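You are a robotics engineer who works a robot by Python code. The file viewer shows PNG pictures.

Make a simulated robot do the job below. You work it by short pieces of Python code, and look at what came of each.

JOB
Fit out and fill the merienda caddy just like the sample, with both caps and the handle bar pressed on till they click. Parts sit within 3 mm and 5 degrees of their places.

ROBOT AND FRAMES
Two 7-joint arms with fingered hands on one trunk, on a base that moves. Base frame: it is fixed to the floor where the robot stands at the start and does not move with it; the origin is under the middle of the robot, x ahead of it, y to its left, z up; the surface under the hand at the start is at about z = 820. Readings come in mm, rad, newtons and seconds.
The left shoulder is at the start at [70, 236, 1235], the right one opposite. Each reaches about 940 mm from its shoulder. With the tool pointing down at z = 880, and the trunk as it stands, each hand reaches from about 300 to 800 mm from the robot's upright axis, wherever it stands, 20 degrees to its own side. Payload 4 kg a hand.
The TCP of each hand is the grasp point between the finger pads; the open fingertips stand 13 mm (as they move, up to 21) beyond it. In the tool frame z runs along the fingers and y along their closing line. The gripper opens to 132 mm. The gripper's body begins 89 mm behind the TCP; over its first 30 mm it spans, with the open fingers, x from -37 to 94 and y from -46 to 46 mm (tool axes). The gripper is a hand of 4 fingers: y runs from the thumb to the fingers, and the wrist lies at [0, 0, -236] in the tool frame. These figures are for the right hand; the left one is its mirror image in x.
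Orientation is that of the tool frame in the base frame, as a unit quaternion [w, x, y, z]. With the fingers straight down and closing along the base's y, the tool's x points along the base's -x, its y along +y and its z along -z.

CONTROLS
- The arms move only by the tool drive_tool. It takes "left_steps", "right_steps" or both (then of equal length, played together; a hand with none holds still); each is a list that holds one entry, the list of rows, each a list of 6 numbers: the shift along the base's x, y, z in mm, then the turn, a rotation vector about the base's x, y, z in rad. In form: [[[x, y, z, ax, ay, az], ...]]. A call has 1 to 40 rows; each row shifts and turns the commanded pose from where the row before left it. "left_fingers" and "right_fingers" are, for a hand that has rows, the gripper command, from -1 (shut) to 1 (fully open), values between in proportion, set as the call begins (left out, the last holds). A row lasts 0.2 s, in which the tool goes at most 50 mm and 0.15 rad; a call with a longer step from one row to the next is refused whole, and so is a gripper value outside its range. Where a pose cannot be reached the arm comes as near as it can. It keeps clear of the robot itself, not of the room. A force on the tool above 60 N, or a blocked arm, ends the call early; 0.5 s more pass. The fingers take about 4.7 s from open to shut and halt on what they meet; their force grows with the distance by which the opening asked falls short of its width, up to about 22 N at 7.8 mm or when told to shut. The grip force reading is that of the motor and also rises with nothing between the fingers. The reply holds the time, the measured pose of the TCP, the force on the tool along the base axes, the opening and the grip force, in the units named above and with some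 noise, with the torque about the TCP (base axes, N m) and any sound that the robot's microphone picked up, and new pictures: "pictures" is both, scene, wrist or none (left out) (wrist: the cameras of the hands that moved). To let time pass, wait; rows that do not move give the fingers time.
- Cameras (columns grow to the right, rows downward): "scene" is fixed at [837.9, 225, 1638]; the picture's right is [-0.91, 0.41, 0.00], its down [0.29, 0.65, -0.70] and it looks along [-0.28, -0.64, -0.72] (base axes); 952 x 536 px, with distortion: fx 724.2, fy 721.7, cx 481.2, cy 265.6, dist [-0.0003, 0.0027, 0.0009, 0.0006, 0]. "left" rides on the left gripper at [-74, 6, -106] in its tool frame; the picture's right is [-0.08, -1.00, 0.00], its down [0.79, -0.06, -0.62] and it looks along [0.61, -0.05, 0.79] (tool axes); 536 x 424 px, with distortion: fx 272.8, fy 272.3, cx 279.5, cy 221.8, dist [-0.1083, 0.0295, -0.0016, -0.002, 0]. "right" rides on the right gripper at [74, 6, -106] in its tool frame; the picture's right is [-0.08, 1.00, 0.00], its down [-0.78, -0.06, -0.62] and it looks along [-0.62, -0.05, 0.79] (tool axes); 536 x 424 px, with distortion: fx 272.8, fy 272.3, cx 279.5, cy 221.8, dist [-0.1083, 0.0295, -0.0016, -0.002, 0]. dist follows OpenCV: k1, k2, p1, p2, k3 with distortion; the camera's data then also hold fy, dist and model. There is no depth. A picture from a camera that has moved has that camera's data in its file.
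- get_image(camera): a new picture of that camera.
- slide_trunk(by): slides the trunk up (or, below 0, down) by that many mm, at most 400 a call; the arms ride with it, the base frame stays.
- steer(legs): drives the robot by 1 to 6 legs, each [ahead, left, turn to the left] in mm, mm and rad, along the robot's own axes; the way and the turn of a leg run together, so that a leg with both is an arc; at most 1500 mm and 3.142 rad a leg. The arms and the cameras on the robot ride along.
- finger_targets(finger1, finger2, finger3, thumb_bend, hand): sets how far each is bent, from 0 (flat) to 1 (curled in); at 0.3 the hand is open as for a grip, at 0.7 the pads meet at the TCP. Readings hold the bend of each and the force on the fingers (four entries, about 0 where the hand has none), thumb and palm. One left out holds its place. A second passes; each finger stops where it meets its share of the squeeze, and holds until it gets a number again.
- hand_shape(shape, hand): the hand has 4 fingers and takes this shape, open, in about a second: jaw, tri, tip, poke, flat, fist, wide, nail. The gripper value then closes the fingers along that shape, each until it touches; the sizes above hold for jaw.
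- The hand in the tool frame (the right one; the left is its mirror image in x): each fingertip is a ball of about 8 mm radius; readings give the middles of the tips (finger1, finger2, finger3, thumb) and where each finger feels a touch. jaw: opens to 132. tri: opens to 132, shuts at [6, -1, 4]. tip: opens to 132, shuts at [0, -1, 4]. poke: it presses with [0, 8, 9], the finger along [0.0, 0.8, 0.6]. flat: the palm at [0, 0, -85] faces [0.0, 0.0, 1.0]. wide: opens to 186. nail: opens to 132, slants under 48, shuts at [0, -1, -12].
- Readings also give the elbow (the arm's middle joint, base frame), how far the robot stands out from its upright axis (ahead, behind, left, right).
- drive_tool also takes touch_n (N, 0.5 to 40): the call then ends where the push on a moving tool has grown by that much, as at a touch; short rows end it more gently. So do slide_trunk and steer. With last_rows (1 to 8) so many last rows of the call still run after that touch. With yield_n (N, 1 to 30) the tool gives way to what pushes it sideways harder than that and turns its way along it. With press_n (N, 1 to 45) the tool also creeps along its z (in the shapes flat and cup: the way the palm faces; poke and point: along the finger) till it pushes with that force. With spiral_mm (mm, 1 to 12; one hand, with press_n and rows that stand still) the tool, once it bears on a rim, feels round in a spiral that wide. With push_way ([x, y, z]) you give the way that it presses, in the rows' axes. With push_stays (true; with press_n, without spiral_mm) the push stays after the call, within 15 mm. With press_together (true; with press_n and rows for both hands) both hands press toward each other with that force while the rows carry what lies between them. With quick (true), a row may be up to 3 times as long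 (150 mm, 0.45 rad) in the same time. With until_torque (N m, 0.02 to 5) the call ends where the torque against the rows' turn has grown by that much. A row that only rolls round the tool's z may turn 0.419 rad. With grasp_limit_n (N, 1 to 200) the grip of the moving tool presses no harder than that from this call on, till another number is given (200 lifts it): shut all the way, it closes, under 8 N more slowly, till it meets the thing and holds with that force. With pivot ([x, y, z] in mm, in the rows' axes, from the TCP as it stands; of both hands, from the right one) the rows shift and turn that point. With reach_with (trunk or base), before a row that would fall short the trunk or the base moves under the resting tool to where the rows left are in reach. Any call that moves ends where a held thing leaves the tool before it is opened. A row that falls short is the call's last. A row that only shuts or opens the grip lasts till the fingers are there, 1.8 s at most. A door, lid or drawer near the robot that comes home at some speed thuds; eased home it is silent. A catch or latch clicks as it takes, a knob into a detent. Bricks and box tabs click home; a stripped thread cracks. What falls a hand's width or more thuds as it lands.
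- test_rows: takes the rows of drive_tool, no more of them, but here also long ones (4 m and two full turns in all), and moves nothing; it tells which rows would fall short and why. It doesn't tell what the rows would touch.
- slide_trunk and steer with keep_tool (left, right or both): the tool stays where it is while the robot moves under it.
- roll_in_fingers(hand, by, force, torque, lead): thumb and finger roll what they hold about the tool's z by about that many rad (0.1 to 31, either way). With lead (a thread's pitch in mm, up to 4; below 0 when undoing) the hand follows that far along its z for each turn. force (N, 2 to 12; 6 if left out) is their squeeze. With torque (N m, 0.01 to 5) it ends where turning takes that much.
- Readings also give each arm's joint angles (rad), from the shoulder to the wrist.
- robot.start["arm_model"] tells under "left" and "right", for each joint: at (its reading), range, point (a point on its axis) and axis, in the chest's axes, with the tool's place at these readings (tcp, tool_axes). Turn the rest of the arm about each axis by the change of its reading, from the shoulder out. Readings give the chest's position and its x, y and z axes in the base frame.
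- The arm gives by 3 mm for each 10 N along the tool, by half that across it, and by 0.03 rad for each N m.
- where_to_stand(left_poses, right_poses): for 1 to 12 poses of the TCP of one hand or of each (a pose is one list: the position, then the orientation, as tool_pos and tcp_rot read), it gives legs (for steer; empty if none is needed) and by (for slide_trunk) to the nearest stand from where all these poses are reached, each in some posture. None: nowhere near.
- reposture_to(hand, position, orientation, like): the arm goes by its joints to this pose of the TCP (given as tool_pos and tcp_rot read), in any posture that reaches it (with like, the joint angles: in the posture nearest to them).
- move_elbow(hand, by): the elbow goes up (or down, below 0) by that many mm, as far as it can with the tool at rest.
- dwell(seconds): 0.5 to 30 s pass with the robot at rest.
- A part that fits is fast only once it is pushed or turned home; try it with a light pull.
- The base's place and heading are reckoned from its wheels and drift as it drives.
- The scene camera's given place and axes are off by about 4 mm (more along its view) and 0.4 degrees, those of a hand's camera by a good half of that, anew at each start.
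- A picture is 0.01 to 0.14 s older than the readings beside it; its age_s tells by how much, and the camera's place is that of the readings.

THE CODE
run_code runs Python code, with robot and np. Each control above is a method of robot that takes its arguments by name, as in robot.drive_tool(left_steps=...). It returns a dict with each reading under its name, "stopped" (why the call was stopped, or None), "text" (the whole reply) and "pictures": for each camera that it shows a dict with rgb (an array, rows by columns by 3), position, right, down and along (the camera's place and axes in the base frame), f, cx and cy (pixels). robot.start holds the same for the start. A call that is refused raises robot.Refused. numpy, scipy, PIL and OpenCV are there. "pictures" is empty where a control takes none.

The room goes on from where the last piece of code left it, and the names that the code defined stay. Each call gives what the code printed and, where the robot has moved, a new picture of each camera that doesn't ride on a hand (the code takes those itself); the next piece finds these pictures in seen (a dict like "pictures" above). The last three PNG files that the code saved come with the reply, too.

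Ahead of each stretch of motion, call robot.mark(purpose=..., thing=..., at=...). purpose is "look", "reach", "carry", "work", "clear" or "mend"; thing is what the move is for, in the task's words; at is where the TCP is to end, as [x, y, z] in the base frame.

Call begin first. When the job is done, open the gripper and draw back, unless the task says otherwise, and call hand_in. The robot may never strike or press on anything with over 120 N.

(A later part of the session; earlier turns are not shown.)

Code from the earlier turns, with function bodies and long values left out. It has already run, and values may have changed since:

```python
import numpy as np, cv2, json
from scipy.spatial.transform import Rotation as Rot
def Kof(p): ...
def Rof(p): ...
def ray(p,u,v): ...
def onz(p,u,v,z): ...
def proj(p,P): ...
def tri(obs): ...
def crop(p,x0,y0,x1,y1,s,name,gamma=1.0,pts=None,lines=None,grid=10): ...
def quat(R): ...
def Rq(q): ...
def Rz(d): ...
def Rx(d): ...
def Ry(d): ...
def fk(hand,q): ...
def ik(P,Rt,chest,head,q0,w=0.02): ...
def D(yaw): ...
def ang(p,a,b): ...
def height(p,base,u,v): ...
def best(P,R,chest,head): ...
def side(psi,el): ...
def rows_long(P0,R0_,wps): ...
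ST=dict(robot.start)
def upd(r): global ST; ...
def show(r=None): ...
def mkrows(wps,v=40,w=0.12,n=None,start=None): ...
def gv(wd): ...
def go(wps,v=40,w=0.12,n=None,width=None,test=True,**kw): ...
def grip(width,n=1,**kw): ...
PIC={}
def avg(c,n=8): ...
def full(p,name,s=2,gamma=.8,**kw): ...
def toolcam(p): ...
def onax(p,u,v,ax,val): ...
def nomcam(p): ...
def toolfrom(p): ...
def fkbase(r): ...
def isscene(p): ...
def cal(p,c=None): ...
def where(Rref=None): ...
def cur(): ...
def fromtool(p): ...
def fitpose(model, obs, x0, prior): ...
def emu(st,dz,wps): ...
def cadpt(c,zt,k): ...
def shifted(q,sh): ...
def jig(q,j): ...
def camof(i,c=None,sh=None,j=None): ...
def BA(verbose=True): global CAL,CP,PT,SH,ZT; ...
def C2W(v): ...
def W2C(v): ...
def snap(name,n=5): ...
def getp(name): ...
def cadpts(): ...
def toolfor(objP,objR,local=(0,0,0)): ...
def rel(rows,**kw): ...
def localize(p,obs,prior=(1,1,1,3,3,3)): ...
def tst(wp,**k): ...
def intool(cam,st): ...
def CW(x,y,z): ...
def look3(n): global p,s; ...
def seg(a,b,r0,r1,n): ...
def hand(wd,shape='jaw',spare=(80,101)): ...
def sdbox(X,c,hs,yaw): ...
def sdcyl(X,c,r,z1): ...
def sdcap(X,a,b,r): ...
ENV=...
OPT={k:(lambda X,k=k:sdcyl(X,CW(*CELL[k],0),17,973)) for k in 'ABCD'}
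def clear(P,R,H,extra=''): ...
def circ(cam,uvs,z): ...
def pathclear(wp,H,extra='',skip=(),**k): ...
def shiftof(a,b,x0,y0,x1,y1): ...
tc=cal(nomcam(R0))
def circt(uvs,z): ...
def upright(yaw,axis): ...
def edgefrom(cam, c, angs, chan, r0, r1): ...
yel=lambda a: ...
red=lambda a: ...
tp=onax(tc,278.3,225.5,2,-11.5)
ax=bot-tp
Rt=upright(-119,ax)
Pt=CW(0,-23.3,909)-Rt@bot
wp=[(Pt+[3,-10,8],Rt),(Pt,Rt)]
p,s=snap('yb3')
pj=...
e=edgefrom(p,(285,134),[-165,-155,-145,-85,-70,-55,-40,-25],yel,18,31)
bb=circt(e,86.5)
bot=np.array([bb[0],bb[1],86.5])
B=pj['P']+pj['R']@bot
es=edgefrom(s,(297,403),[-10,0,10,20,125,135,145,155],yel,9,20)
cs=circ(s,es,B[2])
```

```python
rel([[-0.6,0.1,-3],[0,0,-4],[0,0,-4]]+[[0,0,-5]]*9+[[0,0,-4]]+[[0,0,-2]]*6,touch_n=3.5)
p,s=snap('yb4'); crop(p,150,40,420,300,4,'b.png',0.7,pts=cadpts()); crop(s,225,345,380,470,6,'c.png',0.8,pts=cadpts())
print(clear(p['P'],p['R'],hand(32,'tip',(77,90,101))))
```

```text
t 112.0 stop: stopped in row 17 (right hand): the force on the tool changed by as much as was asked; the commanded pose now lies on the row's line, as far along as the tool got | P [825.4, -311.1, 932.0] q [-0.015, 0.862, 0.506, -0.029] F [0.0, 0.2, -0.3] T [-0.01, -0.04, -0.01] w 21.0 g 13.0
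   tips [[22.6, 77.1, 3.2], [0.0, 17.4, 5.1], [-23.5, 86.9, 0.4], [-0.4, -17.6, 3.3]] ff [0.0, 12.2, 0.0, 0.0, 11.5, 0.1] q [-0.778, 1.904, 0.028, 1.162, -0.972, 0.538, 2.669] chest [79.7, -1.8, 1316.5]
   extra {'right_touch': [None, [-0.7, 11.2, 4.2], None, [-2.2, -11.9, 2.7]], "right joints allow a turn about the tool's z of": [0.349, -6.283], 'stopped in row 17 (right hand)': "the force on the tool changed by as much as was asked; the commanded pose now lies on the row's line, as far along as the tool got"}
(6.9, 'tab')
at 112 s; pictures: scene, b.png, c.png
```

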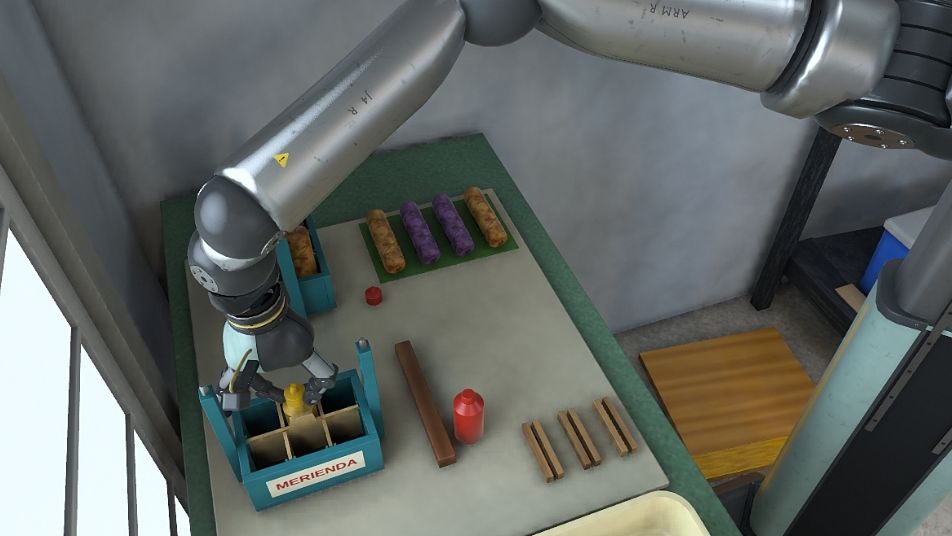

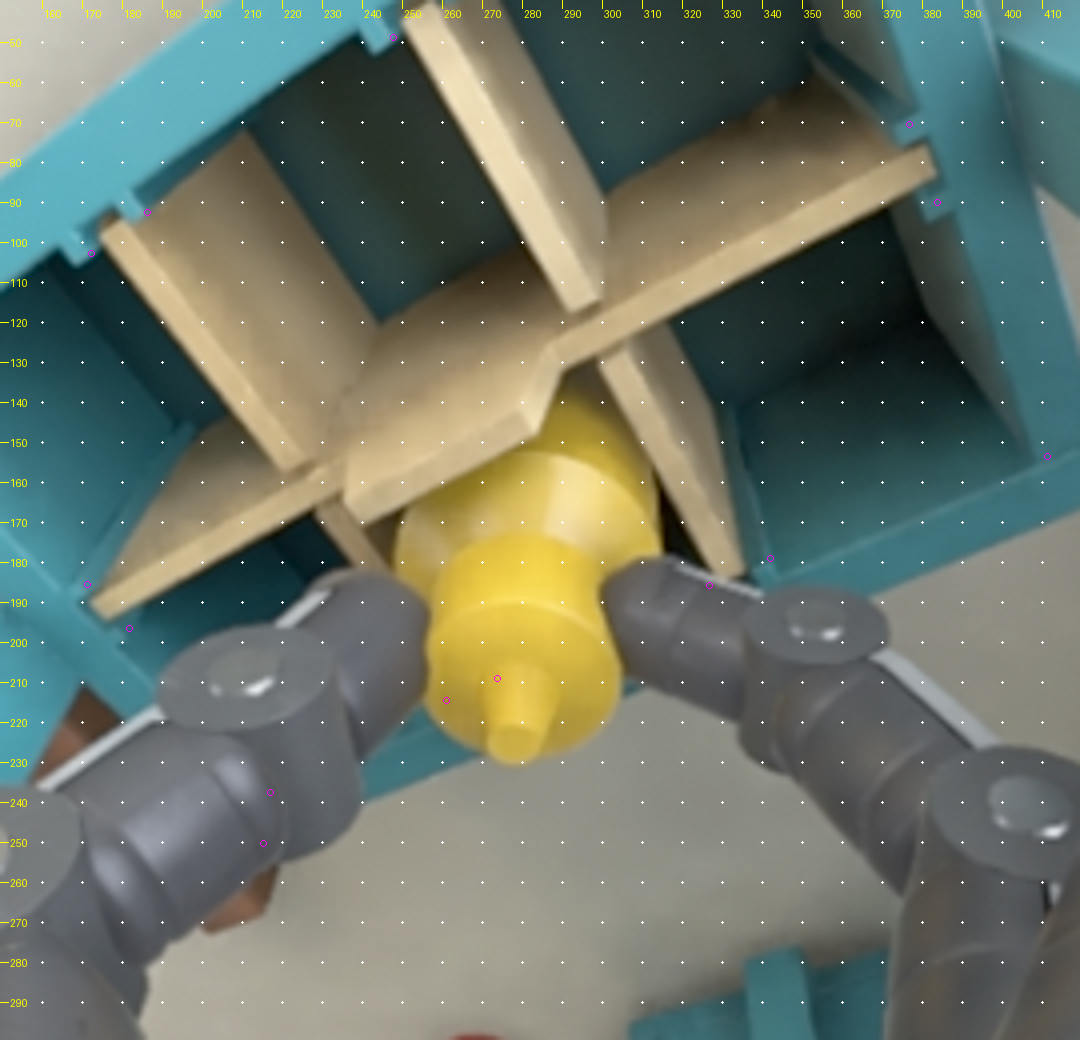

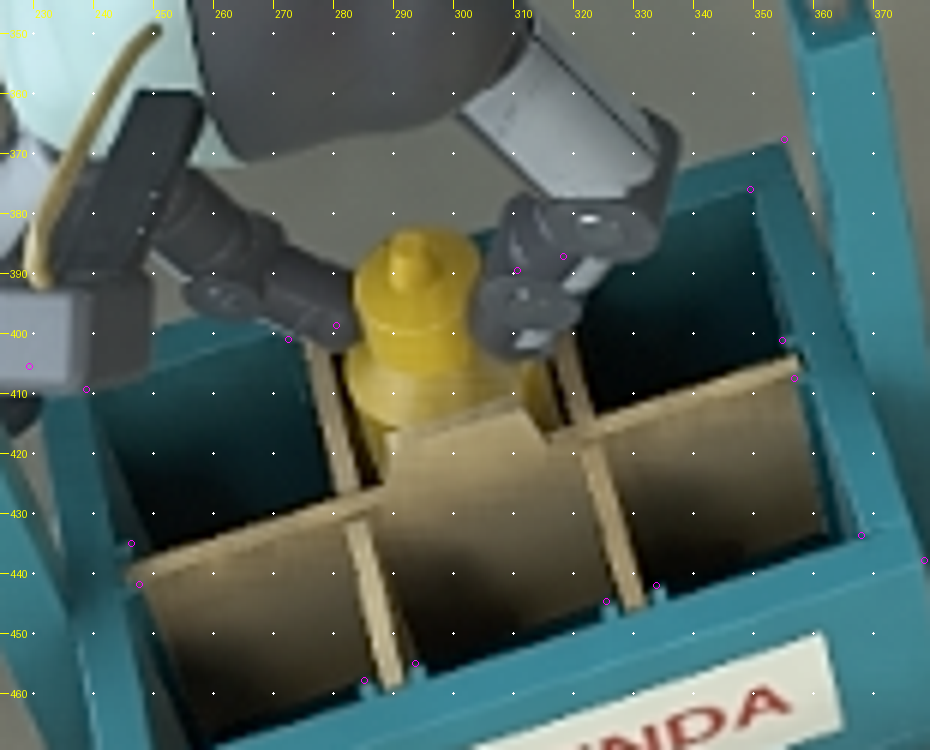

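```python
c0=camof('R0'); ROLL={}
for n,a,b in [('1',(234.5,110),(139,113.5)),('2',(238.5,150),(151,152.5)),('3',(242,184.5),(161,186)),('4',(245.5,213),(170,213.5))]:
    A_,B_=onz(c0,*a,851),onz(c0,*b,851); ROLL[n]=(A_,B_); u=(B_-A_)/np.linalg.norm(B_-A_); OPT[n]=lambda X,A_=A_,B_=B_,u=u:sdcap(X,A_+u*10,B_-u*10,17); print(n,A_,B_)
def minclear(t): 
    import re; return min(int(x) for x in re.findall(r'-?\d+(?=[a-zA-Z])',t.replace('post-','post').replace('post+','post')))
def pathclear(wp,H,extra='',skip=(),**k):
    P,R=k.get('start') or cur(); out=[]
    for r in mkrows(wp,**k):
        cs=[]
        for j in range(3):
            P=P+np.array(r[:3])/3; R=Rot.from_rotvec(np.array(r[3:])/3).as_matrix()@R
            X=P+H[:,:3]@R.T; o={n:(f(X)-H[:,3]).min() for n,f in list(ENV.items())+[(n,OPT[n]) for n in extra] if n not in skip}; n=min(o,key=o.get); cs.append((round(o[n]),n))
        out.append(min(cs))
    print(' '.join('%d:%s'%o for o in out)); return min(out)[0]
P,R=cur(); YR=-30
wp=[(P+[-1,-2,32],R),([790,-372,962],D(-118)),([715,-415,945],D(-88)),([680,-478,910],D(-48)),([675.2,-508,872],D(YR))]
print(tst(wp,v=32)); assert pathclear(wp,hand(34,'tip',(90,101)),'Yr1234',v=32)>=2
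robot.mark(purpose='clear',thing='yellow bottle',at=[824,-313,964])
grip(32)
robot.mark(purpose='reach',thing='red cap',at=[675,-508,847])
go(wp,v=32,width=35)
p,s=snap('rcpre'); full(p,'a.png'); crop(p,215,125,345,240,7,'b.png',0.8,pts=[[675.2,-508,857.5]]); crop(s,220,340,390,490,6,'c.png',0.6,pts=cadpts()+[CW(0,-23,943)])
```

```text
1 [ 459.9 -527.7  851. ] [ 450.5 -656.4  851. ]
2 [ 515.9 -532.   851. ] [ 506.9 -659.9  851. ]
3 [ 572.5 -536.5  851. ] [ 563.3 -664.5  851. ]
4 [ 627.2 -539.8  851. ] [ 617.2 -667.8  851. ]
(18, 'every row is in reach')
2:Y 6:Y 13:post- 15:post- 41:post- 53:sample 46:post- 44:post- 45:sample 43:sample 40:sample 39:sample 38:sample 38:sample 33:sample 21:sample 16:sample 14:sample
t 113.5 stop: None | P [825.7, -309.6, 931.8] q [-0.015, 0.862, 0.506, -0.029] F [-0.3, -0.3, -0.1] T [0.02, 0.03, 0.01] w 32.4 g 0.2
   tips [[22.6, 95.7, -8.0], [0.2, 22.1, 5.4], [-23.4, 97.4, -8.6], [-0.5, -25.0, 2.9]] ff [0.0, 0.0, 0.0, 0.0, 0.1, 0.0] q [-0.785, 1.904, 0.031, 1.162, -0.97, 0.539, 2.672] chest [79.8, -1.8, 1316.5]
   extra {'right_mean force': [-0.14, -0.23, 0.42], "right joints allow a turn about the tool's z of": [0.349, -6.283]}
t 117.7 stop: None | P [674.0, -510.8, 872.0] q [0.002, 0.258, 0.966, -0.001] F [-0.3, -0.8, 0.1] T [-0.01, 0.02, 0.01] w 35.9 g 0.0
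   tips [[23.3, 102.5, -12.6], [0.0, 24.8, 5.4], [-23.7, 101.8, -12.1], [-0.3, -27.0, 2.5]] ff [0.0, 0.0, 0.0, 0.0, 0.1, 0.0] q [0.007, 1.92, -1.41, 1.412, -0.176, 0.499, 1.203] chest [79.6, -2.2, 1315.3]
   extra {"right joints allow a turn about the tool's z of": [2.094, -4.712]}
at 118 s; pictures: scene, a.png, b.png, c.png
```

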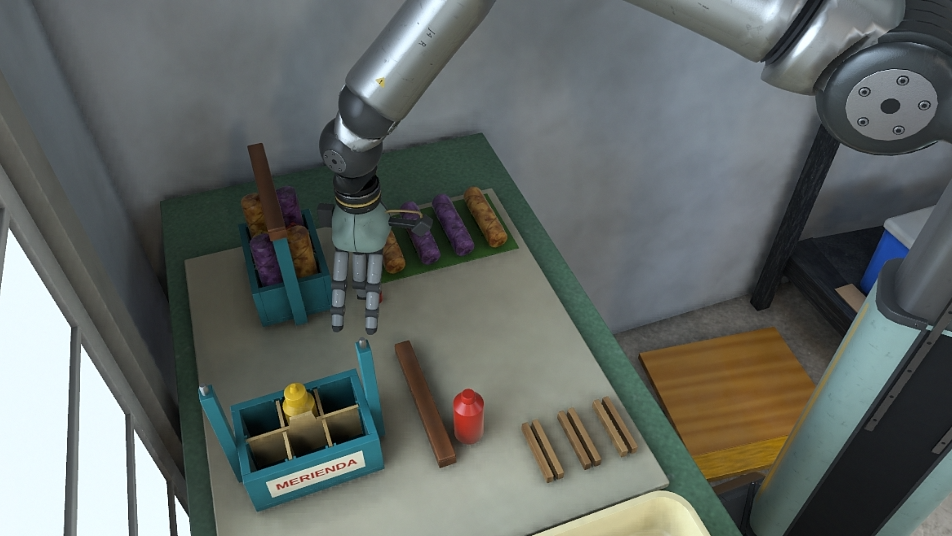

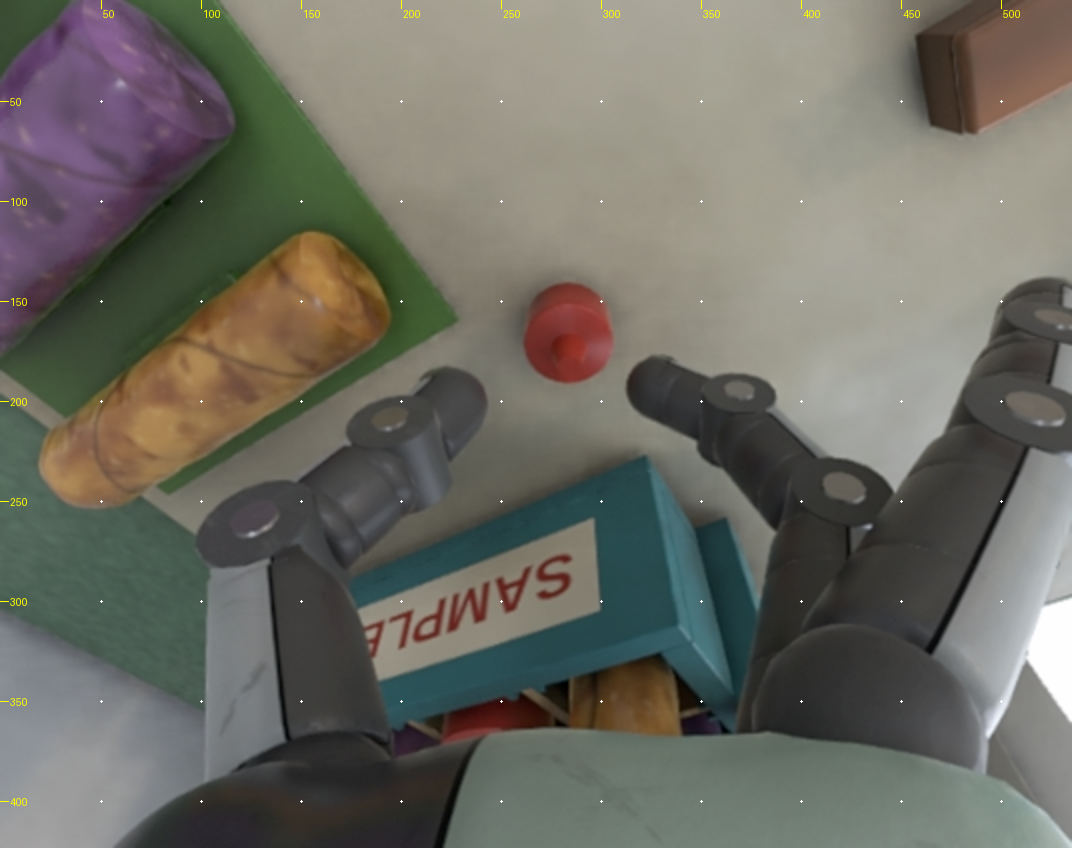

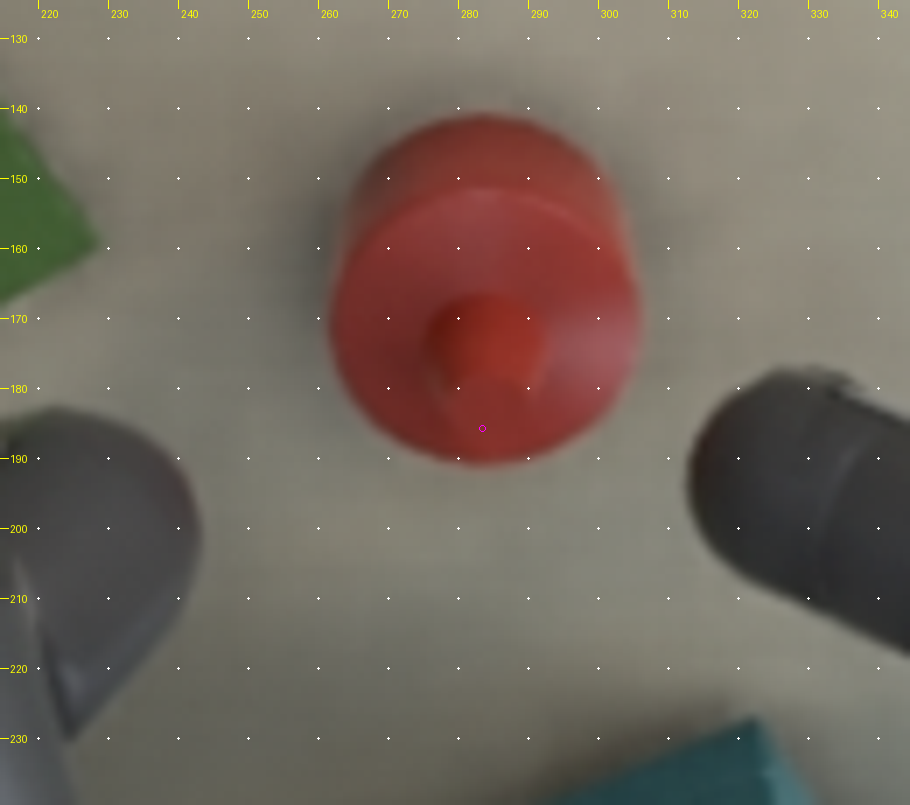

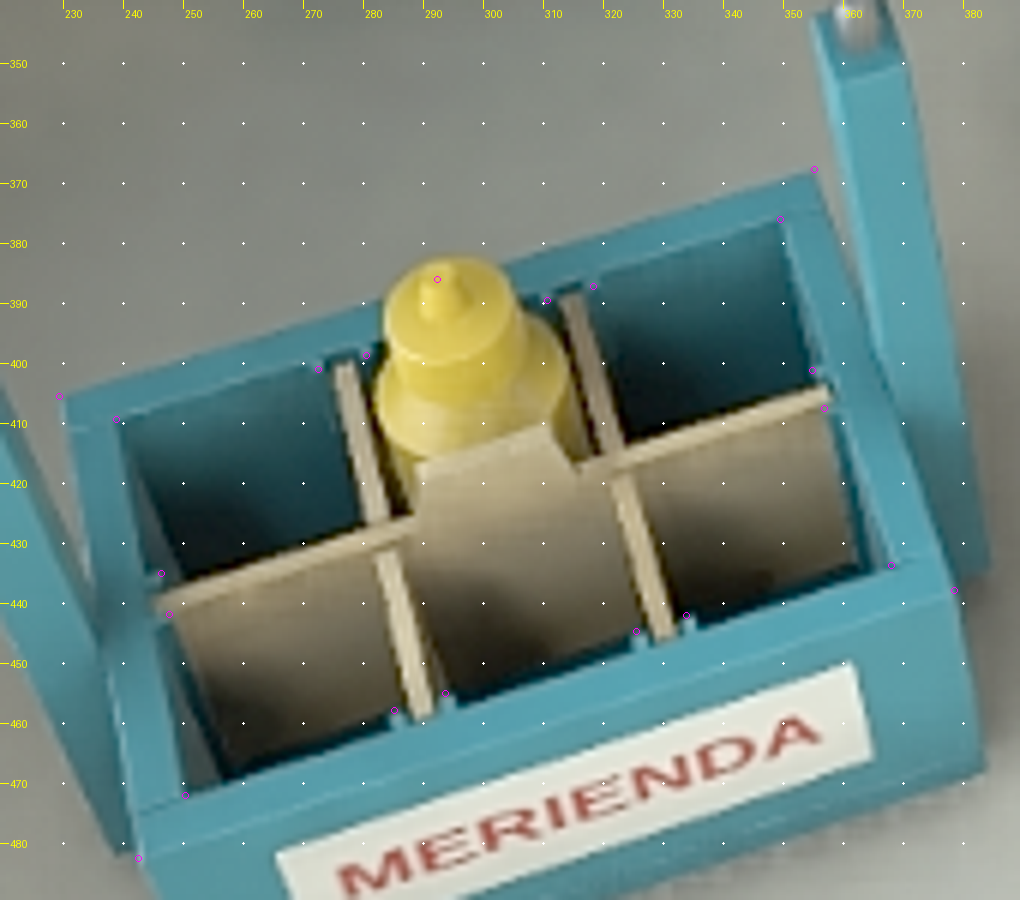

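```python
c=circ(p,[(261.3,171),(266,159),(283.5,151.3),(298,156),(306.3,171),(299,186),(284,191),(269,186)],846.5); print(c)
P,R=cur(); d=c[:2]-P[:2]
rel([[d[0]*.55,d[1]*.55,-5],[d[0]*.25,d[1]*.25,-8],[0,0,-7],[0,0,-4]])
p,s=snap('rcat'); crop(p,200,140,360,250,6,'b.png',0.8,pts=[p['P']+p['R']@[0,0,-11],p['P']])
e=edgefrom(p,(278,202),[0,20,40,140,160,180],red,18,32); print(circ(p,e,846.5)[:2]-p['P'][:2],circt(e,p['P'][2]-846.5))
```

```text
[ 673.7 -506.5   12.4    0.1]
t 119.0 stop: None | P [675.8, -505.0, 851.4] q [0.002, 0.258, 0.966, -0.001] F [-0.1, 0.1, -0.1] T [0.03, 0.01, 0.01] w 35.9 g 0.0
   tips [[23.3, 102.5, -12.6], [0.0, 24.8, 5.4], [-23.7, 101.8, -12.1], [-0.3, -27.0, 2.5]] ff [0.0, 0.0, 0.0, 0.0, 0.1, 0.0] q [0.0, 1.866, -1.391, 1.381, -0.188, 0.475, 1.197] chest [79.6, -2.2, 1315.3]
   extra {"right joints allow a turn about the tool's z of": [2.094, -4.712]}
[ 0.3 -1.1] [-0.7 -0.8 12. ]
at 119 s; pictures: scene, b.png
```

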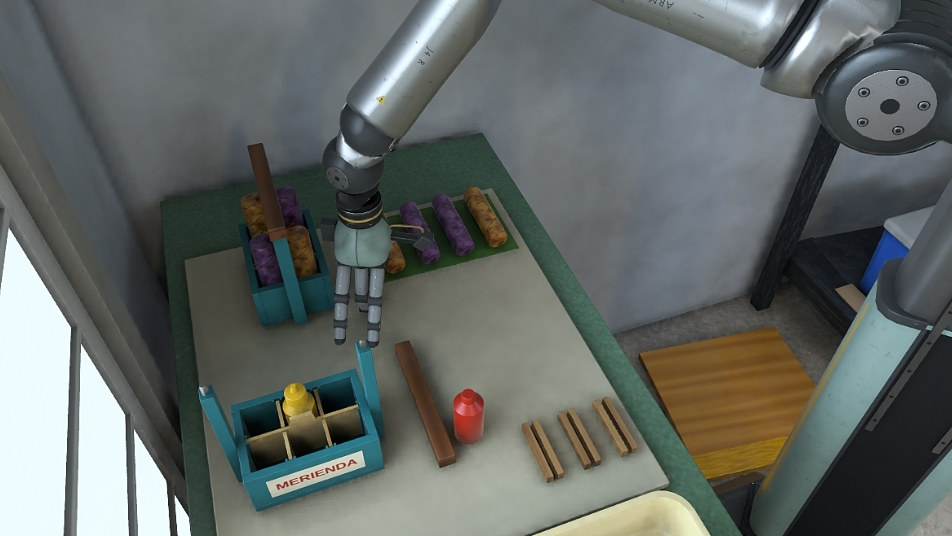

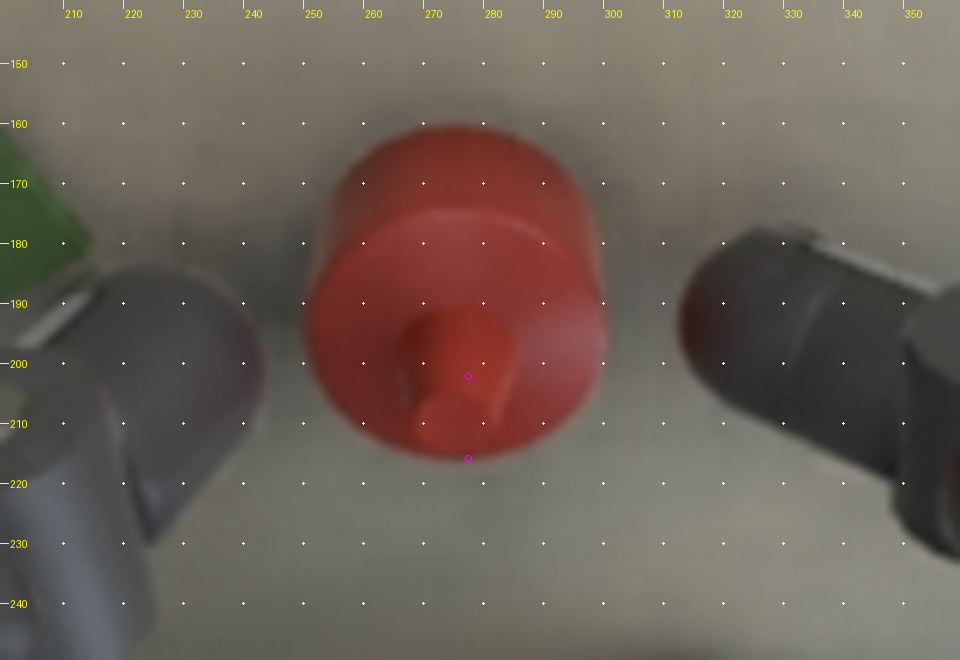

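```python
rel([[-0.2,-0.5,-2.2],[0,0,-2.0]],touch_n=2.5)
grip(0,n=5,grasp_limit_n=18)
p,s=snap('rcgrip'); crop(p,200,140,360,250,5,'a.png',0.8,pts=[p['P']+p['R']@[0,0,-11],p['P']])
print('red bottle shift',shiftof(PIC['ycpre'][1],s,447,383,490,450))
P,R=cur(); RB=np.array([638.3,-238.5,917]); YR2=-68
wp=[(P+[0,0,35],R),([662,-440,930],D(-42)),([645,-300,955],D(-62)),(RB+[0,0,25],D(YR2))]
print(tst(wp,v=35)); assert pathclear(wp,hand(24,'tip',(78,101)),'Yr1234',skip=('table',),v=35)>=4
assert 18<ST['right_gripper_width']<26
robot.mark(purpose='carry',thing='red cap',at=[638,-238,921])
go(wp,v=35)
p,s=snap('rcover'); crop(p,220,90,340,240,7,'b.png',0.9,pts=[p['P']+p['R']@[0,0,-11],p['P'],RB]); crop(s,430,345,505,450,9,'c.png',0.8,pts=[RB])
```

```text
t 120.2 stop: stopped in row 2 (right hand): the force on the tool changed by as much as was asked; the commanded pose now lies on the row's line, as far along as the tool got | P [675.5, -507.2, 845.9] q [0.002, 0.258, 0.966, -0.001] F [0.8, 0.3, 2.3] T [-0.02, 0.05, 0.0] w 35.0 g 0.1
   tips [[23.3, 102.5, -12.6], [0.0, 24.8, 5.4], [-23.7, 101.8, -12.1], [0.7, -26.8, 3.6]] ff [0.0, 0.2, 0.0, 0.1, 2.0, 0.1] q [0.0, 1.854, -1.391, 1.37, -0.19, 0.475, 1.196] chest [79.5, -2.0, 1315.3]
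   extra {'right_touch': [None, None, None, [2.5, -30.0, 13.8]], "right joints allow a turn about the tool's z of": [2.094, -4.712], 'stopped in row 2 (right hand)': "the force on the tool changed by as much as was asked; the commanded pose now lies on the row's line, as far along as the tool got"}
t 123.1 stop: None | P [675.5, -507.3, 845.6] q [0.001, 0.258, 0.966, -0.002] F [-0.8, -0.1, 2.8] T [-0.1, 0.05, 0.02] w 21.5 g 17.9
   tips [[22.8, 80.6, 3.0], [0.1, 16.7, 4.3], [-23.0, 78.5, 4.4], [0.0, -18.5, 2.6]] ff [0.1, 16.3, 0.0, 0.0, 18.6, 0.0] q [-0.002, 1.854, -1.388, 1.368, -0.194, 0.475, 1.196] chest [79.2, -2.0, 1315.3]
   extra {'right_mean force': [-0.4, -0.36, 1.81], 'right_touch': [None, [-0.1, 11.4, 2.3], None, [0.9, -13.7, 5.7]], "right joints allow a turn about the tool's z of": [2.094, -4.712]}
red bottle shift (0.999, [0.0, 0.0])
(12, 'every row is in reach')
12:4 14:sample 19:sample 40:sample 43:caddy 20:post- 10:post- -7:post- -13:post- 2:post- 17:r 15:r
Traceback (most recent call last):
  File "code76", line 8, in <module>
    print(tst(wp,v=35)); assert pathclear(wp,hand(24,'tip',(78,101)),'Yr1234',skip=('table',),v=35)>=4
                                ^^^^^^^^^^^^^^^^^^^^^^^^^^^^^^^^^^^^^^^^^^^^^^^^^^^^^^^^^^^^^^^^^^^^^^
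AssertionError
at 123 s; pictures: scene, a.png
```

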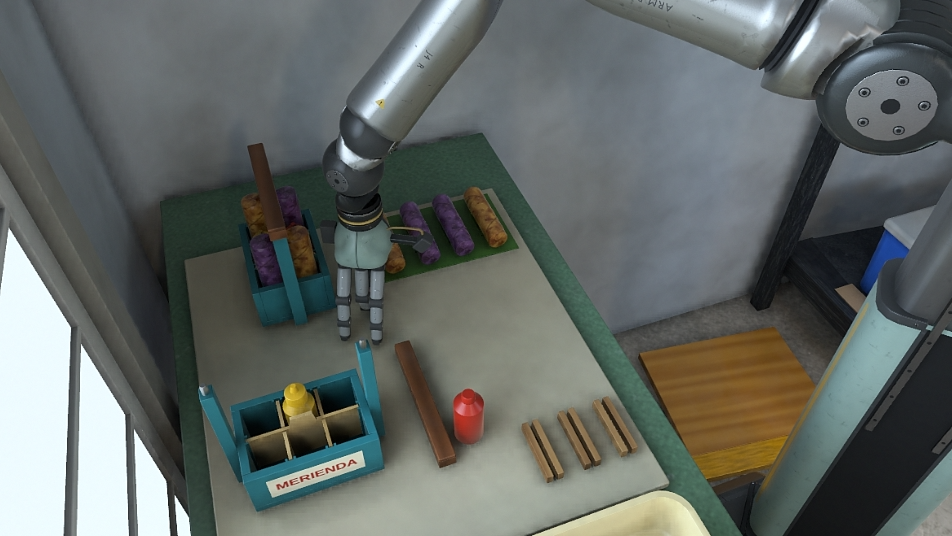

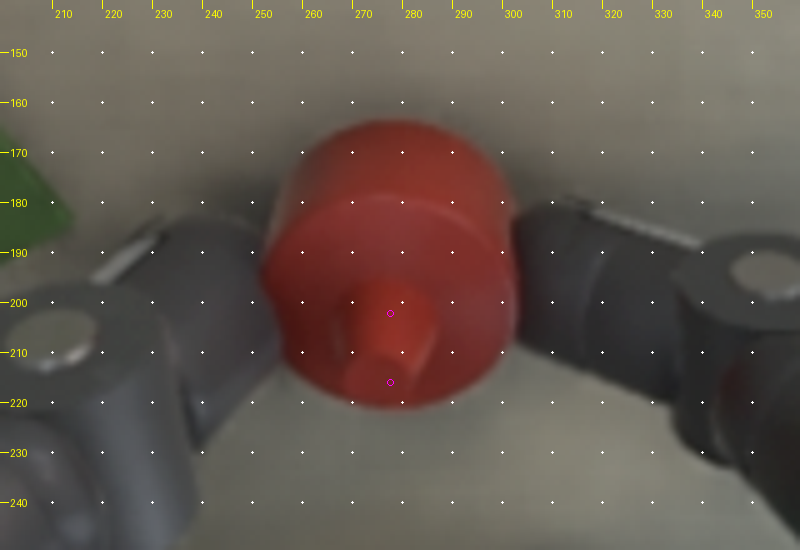

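```python
YR2=-55; Rr=upright(YR2,[0,.06,1])
wp=[(P+[0,0,35],R),([635,-425,930],D(-33)),([612,-310,955],D(-40)),([626,-252,953],Rr),(RB+[0,0,23],Rr)]
print(tst(wp,v=35)); assert pathclear(wp,hand(24,'tip',(78,101)),'Yr1234',skip=('table',),v=35)>=8
robot.mark(purpose='carry',thing='red cap',at=[638,-238,921])
go(wp,v=35)
p,s=snap('rcover'); crop(p,220,90,340,240,7,'b.png',0.9,pts=[p['P']+p['R']@[0,0,-11],p['P'],RB]); crop(s,430,345,505,450,9,'c.png',0.8,pts=[RB])
```

```text
(13, 'every row is in reach')
12:4 14:sample 19:sample 40:sample 45:caddy 41:post- 30:post- 28:r 26:r 27:r 22:r 14:r 12:r
t 126.3 stop: None | P [639.6, -238.7, 940.2] q [-0.015, 0.461, 0.887, -0.025] F [-0.1, 0.7, -0.3] T [-0.02, 0.0, 0.01] w 21.5 g 18.0
   tips [[23.1, 77.0, 3.0], [0.1, 16.7, 4.3], [-23.0, 78.5, 4.4], [0.0, -18.5, 2.6]] ff [0.0, 16.7, 0.0, 0.0, 16.1, 0.1] q [-0.063, 2.105, -0.73, 2.091, -0.696, 0.162, 2.056] chest [78.9, 0.4, 1315.6]
   extra {'right_touch': [None, [-0.5, 11.9, 3.7], None, [1.6, -11.4, 2.9]], "right joints allow a turn about the tool's z of": [1.047, -5.236]}
at 126 s; pictures: scene, b.png, c.png
```

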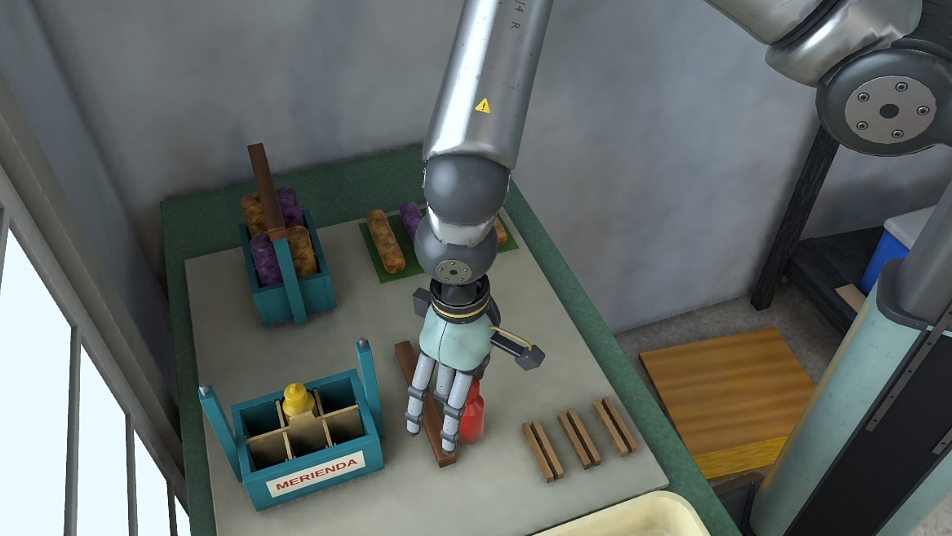

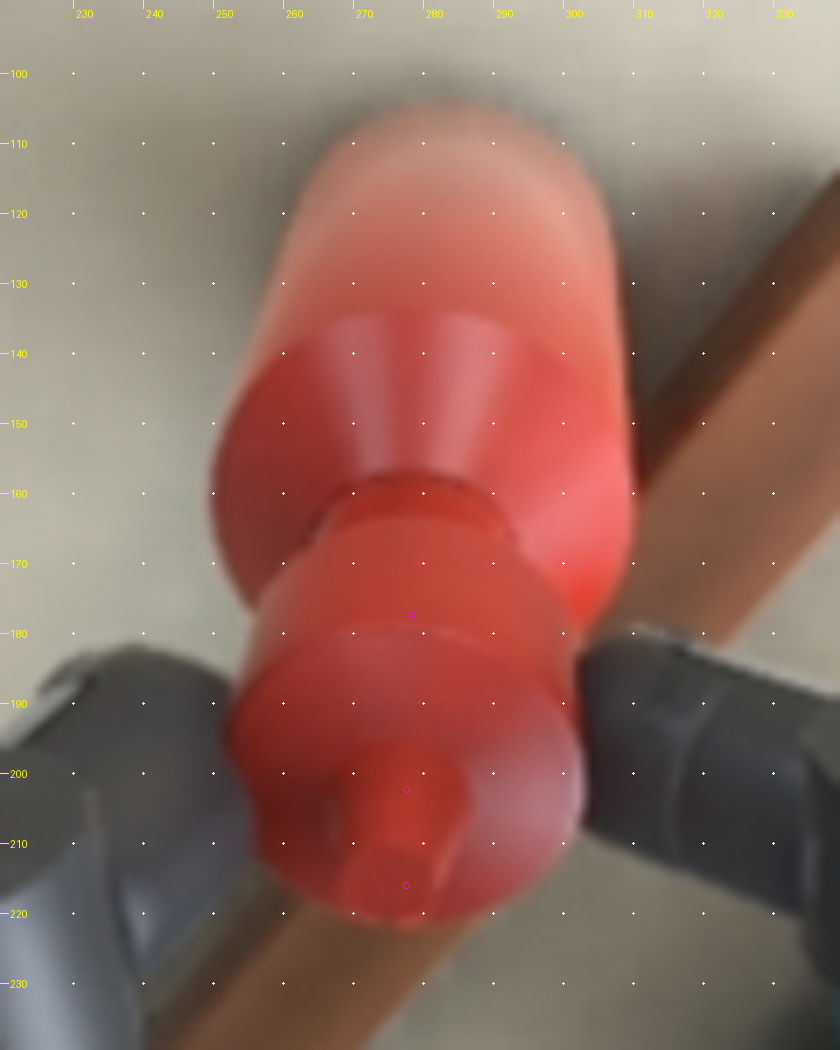

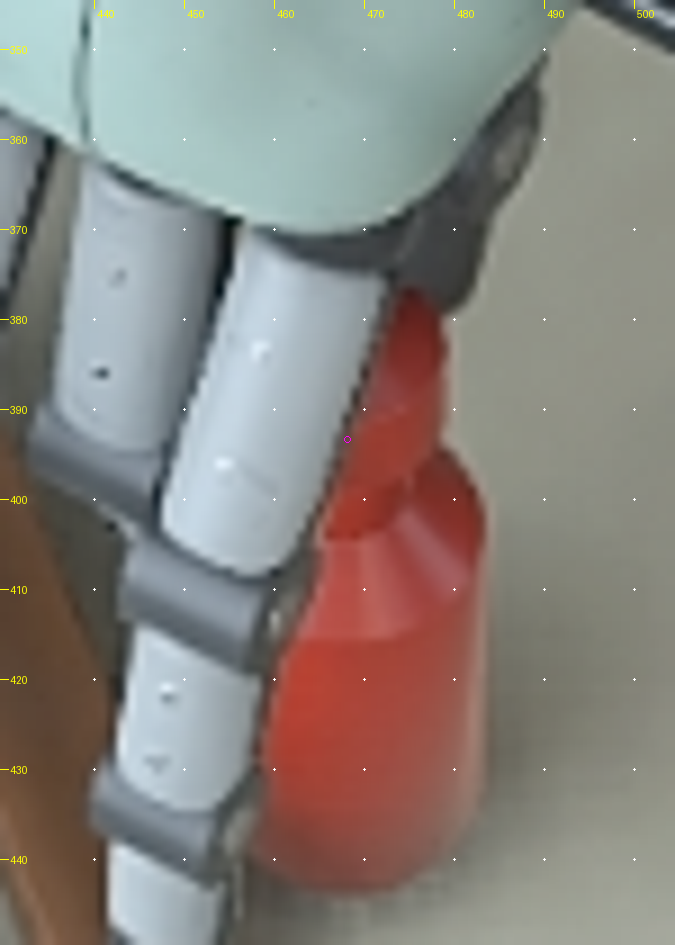

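```python
a=circ(p,[(264,166),(269,159.3),(278.5,156.3),(288,159.5),(293.3,166.5)],905); b=circ(p,[(249.3,160),(253,147),(264,137),(279,133.3),(294,137),(305,146),(310.3,161),(307,174),(254,175)],894.5)
tp=onax(tc,275,215.7,2,-11.7); tt=circt([(251.5,196),(259,184),(277,178.5),(294,183.5),(303,200),(296,215),(286,220.3),(262,216)],-.7); bb=circt([(257,176),(265,167),(279,163),(292,167.5),(299.5,176)],12.3)
print(a,b,tp,tt,bb)
cb=p['P']+p['R']@[bb[0],bb[1],12.3]; d=(a[:2]+b[:2])/2-cb[:2]; print(cb,d)
rel([[d[0]*.7,d[1]*.7,-4],[0,0,-4]])
p,s=snap('rcnear'); crop(p,220,90,340,240,7,'b.png',0.9)
e=edgefrom(p,(280,168),[160,175,190,205,-15,0,15],lambda a:(a[...,0]-a[...,1])/(a.sum(2)+30),24,38); b2=circ(p,e,894.5); print(b2,p['P']+p['R']@[bb[0],bb[1],12.3])
```

```text
[ 638.9 -240.6    9.     0. ] [ 639.  -240.8   18.9    0.1] [  0.8  -1.1 -11.7] [ 1.3 -0.  12.4] [ 3.1  0.5 11.6]
[ 637.6 -236.3  927.9] [ 1.3 -4.4]
t 127.2 stop: None | P [640.6, -240.8, 931.9] q [-0.016, 0.461, 0.887, -0.024] F [-0.5, -0.9, 0.1] T [-0.04, -0.01, -0.01] w 20.7 g 18.0
   tips [[23.1, 77.0, 3.0], [0.1, 16.7, 4.3], [-23.0, 78.5, 4.4], [0.5, -17.4, 3.0]] ff [0.1, 16.4, 0.1, 0.0, 15.9, 0.1] q [-0.072, 2.086, -0.738, 2.079, -0.689, 0.147, 2.046] chest [79.3, 0.3, 1315.6]
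   extra {'right_touch': [None, [0.9, 12.3, 3.4], None, [1.4, -12.1, 3.5]], "right joints allow a turn about the tool's z of": [1.047, -5.236]}
[ 640.9 -239.8   19.2    0.3] [ 638.6 -238.3  919.6]
at 127 s; pictures: scene, b.png
```

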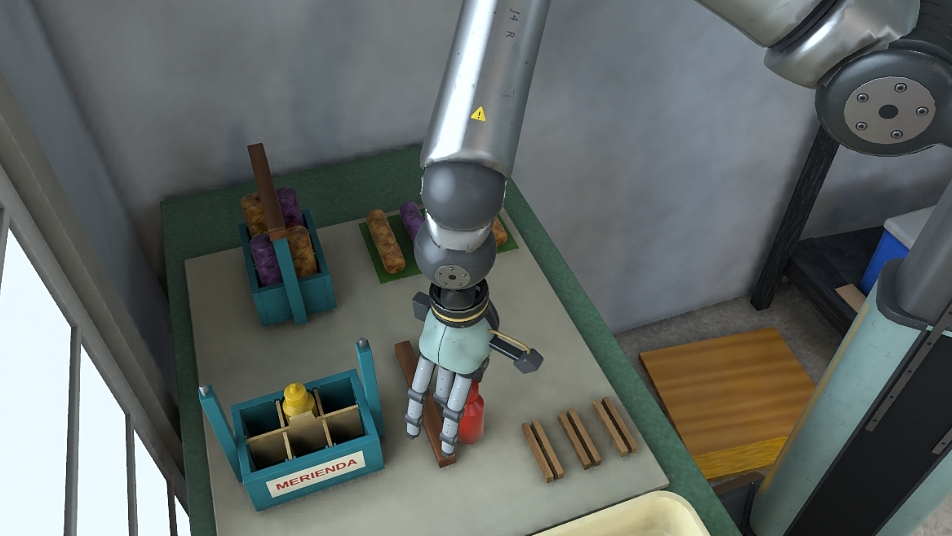

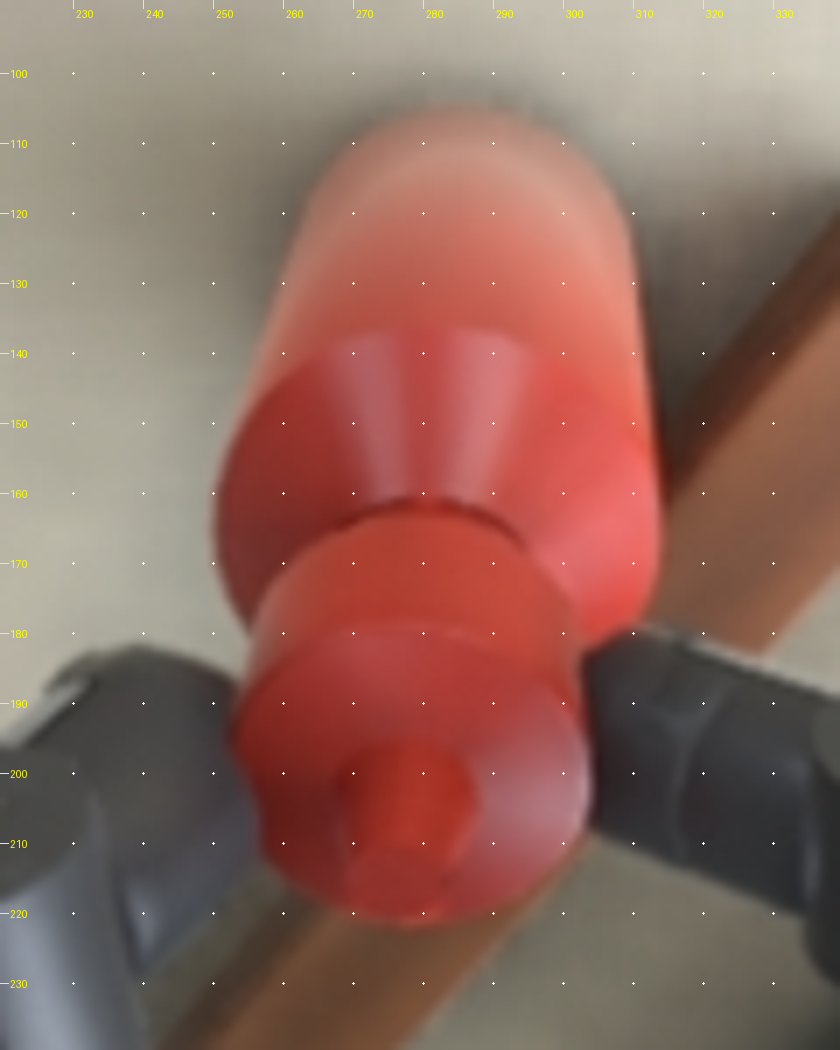

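```python
b=circ(p,[(250,165),(254,151),(266,139.5),(281,136),(296,139.5),(308,149),(314.3,165),(311,177),(254,178)],894.5)
cb=p['P']+p['R']@[2.0,0.9,12.3]; d=b[:2]-cb[:2]; print(b,cb,d)
robot.mark(purpose='work',thing='red cap',at=[641,-242,919])
rel([[d[0]*.75,d[1]*.75,-0.5]]+[[0,0,-1.5]]*10,touch_n=4)
p,s=snap('rc1'); crop(p,220,100,340,240,7,'b.png',0.9); crop(s,430,345,505,450,9,'c.png',0.8,pts=[RB])
if ST['right_tool_pos'][2]<923:
    r=rel([[0,0,-1]]*7+[[0,0,0]]*1,touch_n=20)
    p,s=snap('rc2'); crop(p,220,100,340,240,7,'b.png',0.9); crop(s,430,345,505,450,9,'c.png',0.8,pts=[RB])
```

```text
[ 640.7 -240.6   18.9    0.1] [ 639.6 -239.   919.6] [ 1.1 -1.6]
t 129.6 stop: stopped in row 10 (right hand): the force on the tool changed by as much as was asked; the commanded pose now lies on the row's line, as far along as the tool got | P [640.4, -241.1, 921.4] q [-0.016, 0.461, 0.887, -0.024] F [-0.7, 0.3, 1.2] T [0.02, -0.01, -0.02] w 20.7 g 17.6
   tips [[23.1, 77.0, 3.0], [0.1, 16.7, 4.3], [-23.0, 78.5, 4.4], [0.5, -17.4, 3.0]] ff [0.0, 16.7, 0.0, 0.0, 16.3, 0.0] q [-0.086, 2.059, -0.733, 2.061, -0.689, 0.133, 2.037] chest [79.0, 0.4, 1315.6]
   extra {'right_touch': [None, [0.6, 12.1, 3.8], None, [0.3, -12.0, 2.6]], "right joints allow a turn about the tool's z of": [1.047, -5.236], 'stopped in row 10 (right hand)': "the force on the tool changed by as much as was asked; the commanded pose now lies on the row's line, as far along as the tool got"}
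t 131.4 stop: None | P [641.2, -241.3, 918.8] q [-0.014, 0.46, 0.887, -0.024] F [-1.8, 0.6, 9.5] T [0.05, -0.08, 0.0] w 21.6 g 18.4
   tips [[23.1, 77.0, 3.0], [0.1, 16.7, 4.3], [-23.0, 78.5, 4.4], [0.5, -17.4, 3.0]] ff [0.1, 17.1, 0.0, 0.0, 17.4, 0.1] q [-0.094, 2.047, -0.728, 2.053, -0.691, 0.124, 2.032] chest [78.0, -1.3, 1315.8]
   extra {'right_touch': [None, [-0.4, 12.4, 4.1], None, [0.3, -10.6, 1.2]], "right joints allow a turn about the tool's z of": [1.047, -5.236], 'heard': 'snap'}
at 131 s; pictures: scene, b.png, c.png
```

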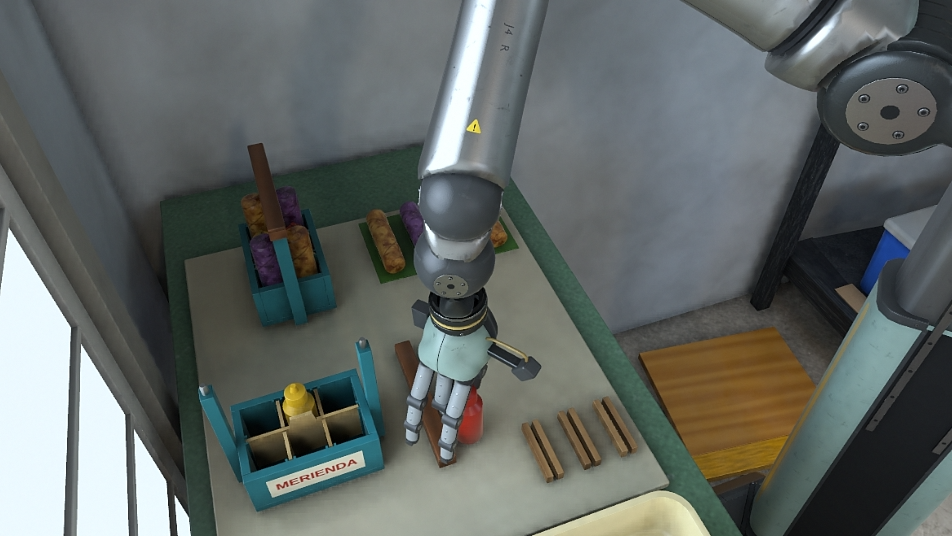

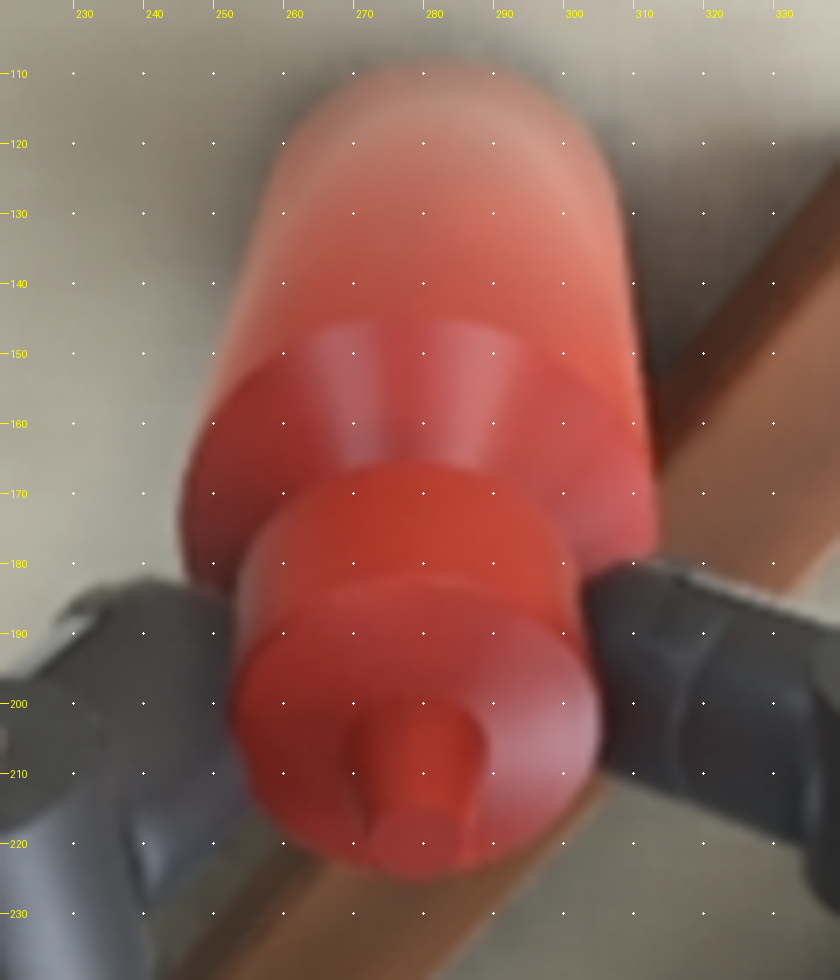

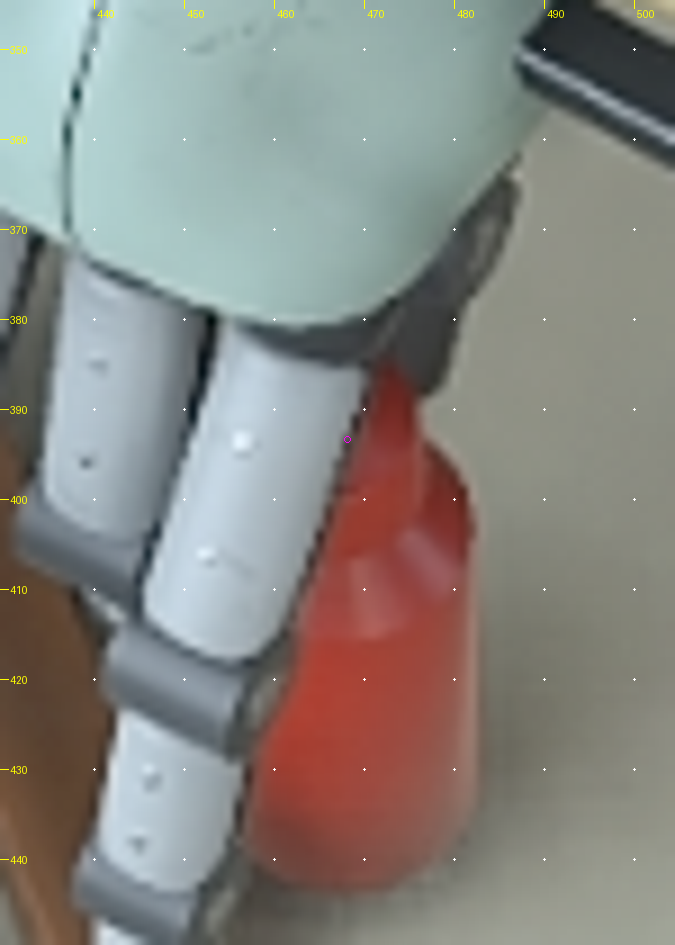

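```python
robot.mark(purpose='carry',thing='red bottle',at=[828,-269,932])
rel([[0,0,3],[0,0,5],[0,0,9],[0,0,14]],grasp_limit_n=14)
p,s=snap('rb1'); crop(p,220,90,340,240,5,'a.png',0.9)
rsc=lambda a:(a[...,0]-a[...,1])/(a.sum(2)+30)
e=edgefrom(p,(283,131),range(-160,-15,15),rsc,18,31); bb=circt(e,86.5); print(bb); assert 17<bb[2]<20.5
bot=np.array([bb[0]+bb[2]-18.8,bb[1],86.5]); tp=np.array([0.8,0,-11.7]); Rt=upright(-66,bot-tp); Pt=CW(0,24.5,910)-Rt@bot
P,R=cur()
wp=[([660,-205,990],R),([730,-175,1003],Rt),([810,-190,1005],Rt),(Pt+[0,20,4],Rt),(Pt,Rt)]
HB=np.vstack([hand(24,'tip',(77,90))]+[list(bot*z/86.5)+[19] for z in (30,50,68)])
print(tst(wp,v=30),clear(Pt-[0,0,64],Rt,hand(33,'tip',(77,90,101)),'Y')); assert pathclear(wp,HB,'Y',v=30)>=3
go(wp,v=30); print(Pt)
p,s=snap('rb2'); crop(p,170,40,400,240,5,'b.png',0.7,pts=cadpts()+[CW(0,23,900)]); crop(s,235,340,380,490,6,'c.png',0.8,pts=cadpts()+[CW(0,23,900)])
```

```text
t 132.6 stop: None | P [640.0, -241.7, 944.6] q [-0.015, 0.46, 0.887, -0.024] F [0.8, 0.0, -1.1] T [-0.01, -0.02, 0.01] w 20.5 g 14.3
   tips [[23.1, 77.0, 3.0], [0.0, 18.4, 4.7], [-23.0, 78.5, 4.4], [0.5, -17.0, 1.2]] ff [0.0, 13.0, 0.0, 0.1, 12.5, 0.0] q [-0.037, 2.115, -0.749, 2.096, -0.7, 0.171, 2.049] chest [79.6, 0.1, 1315.0]
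   extra {'right_touch': [None, [-0.6, 12.5, 2.9], None, [1.0, -10.7, 1.1]], "right joints allow a turn about the tool's z of": [1.047, -5.236]}
[ 3.   1.  17.2]
(13, 'every row is in reach') (7.5, 'tab')
23:bar 29:bar 42:bar 54:bar 62:bar 53:caddy 48:caddy 45:caddy 39:caddy 22:caddy 11:caddy 8:caddy 5:tab
t 136.4 stop: None | P [828.3, -268.5, 995.9] q [0.001, 0.544, 0.839, -0.008] F [0.2, -0.2, -0.9] T [0.01, 0.0, 0.01] w 20.5 g 14.3
   tips [[23.1, 77.0, 3.0], [0.0, 18.4, 4.7], [-23.0, 78.5, 4.4], [0.5, -17.0, 1.2]] ff [0.1, 12.9, 0.1, 0.0, 12.4, 0.1] q [-0.496, 2.103, -0.298, 1.401, -0.792, 0.579, 1.997] chest [81.8, -1.0, 1316.0]
   extra {'right_touch': [None, [0.1, 12.5, 3.2], None, [1.0, -10.9, 0.7]], "right joints allow a turn about the tool's z of": [1.222, -5.76]}
[ 828.8 -267.9  996.5]
at 136 s; pictures: scene, a.png, b.png, c.png
```

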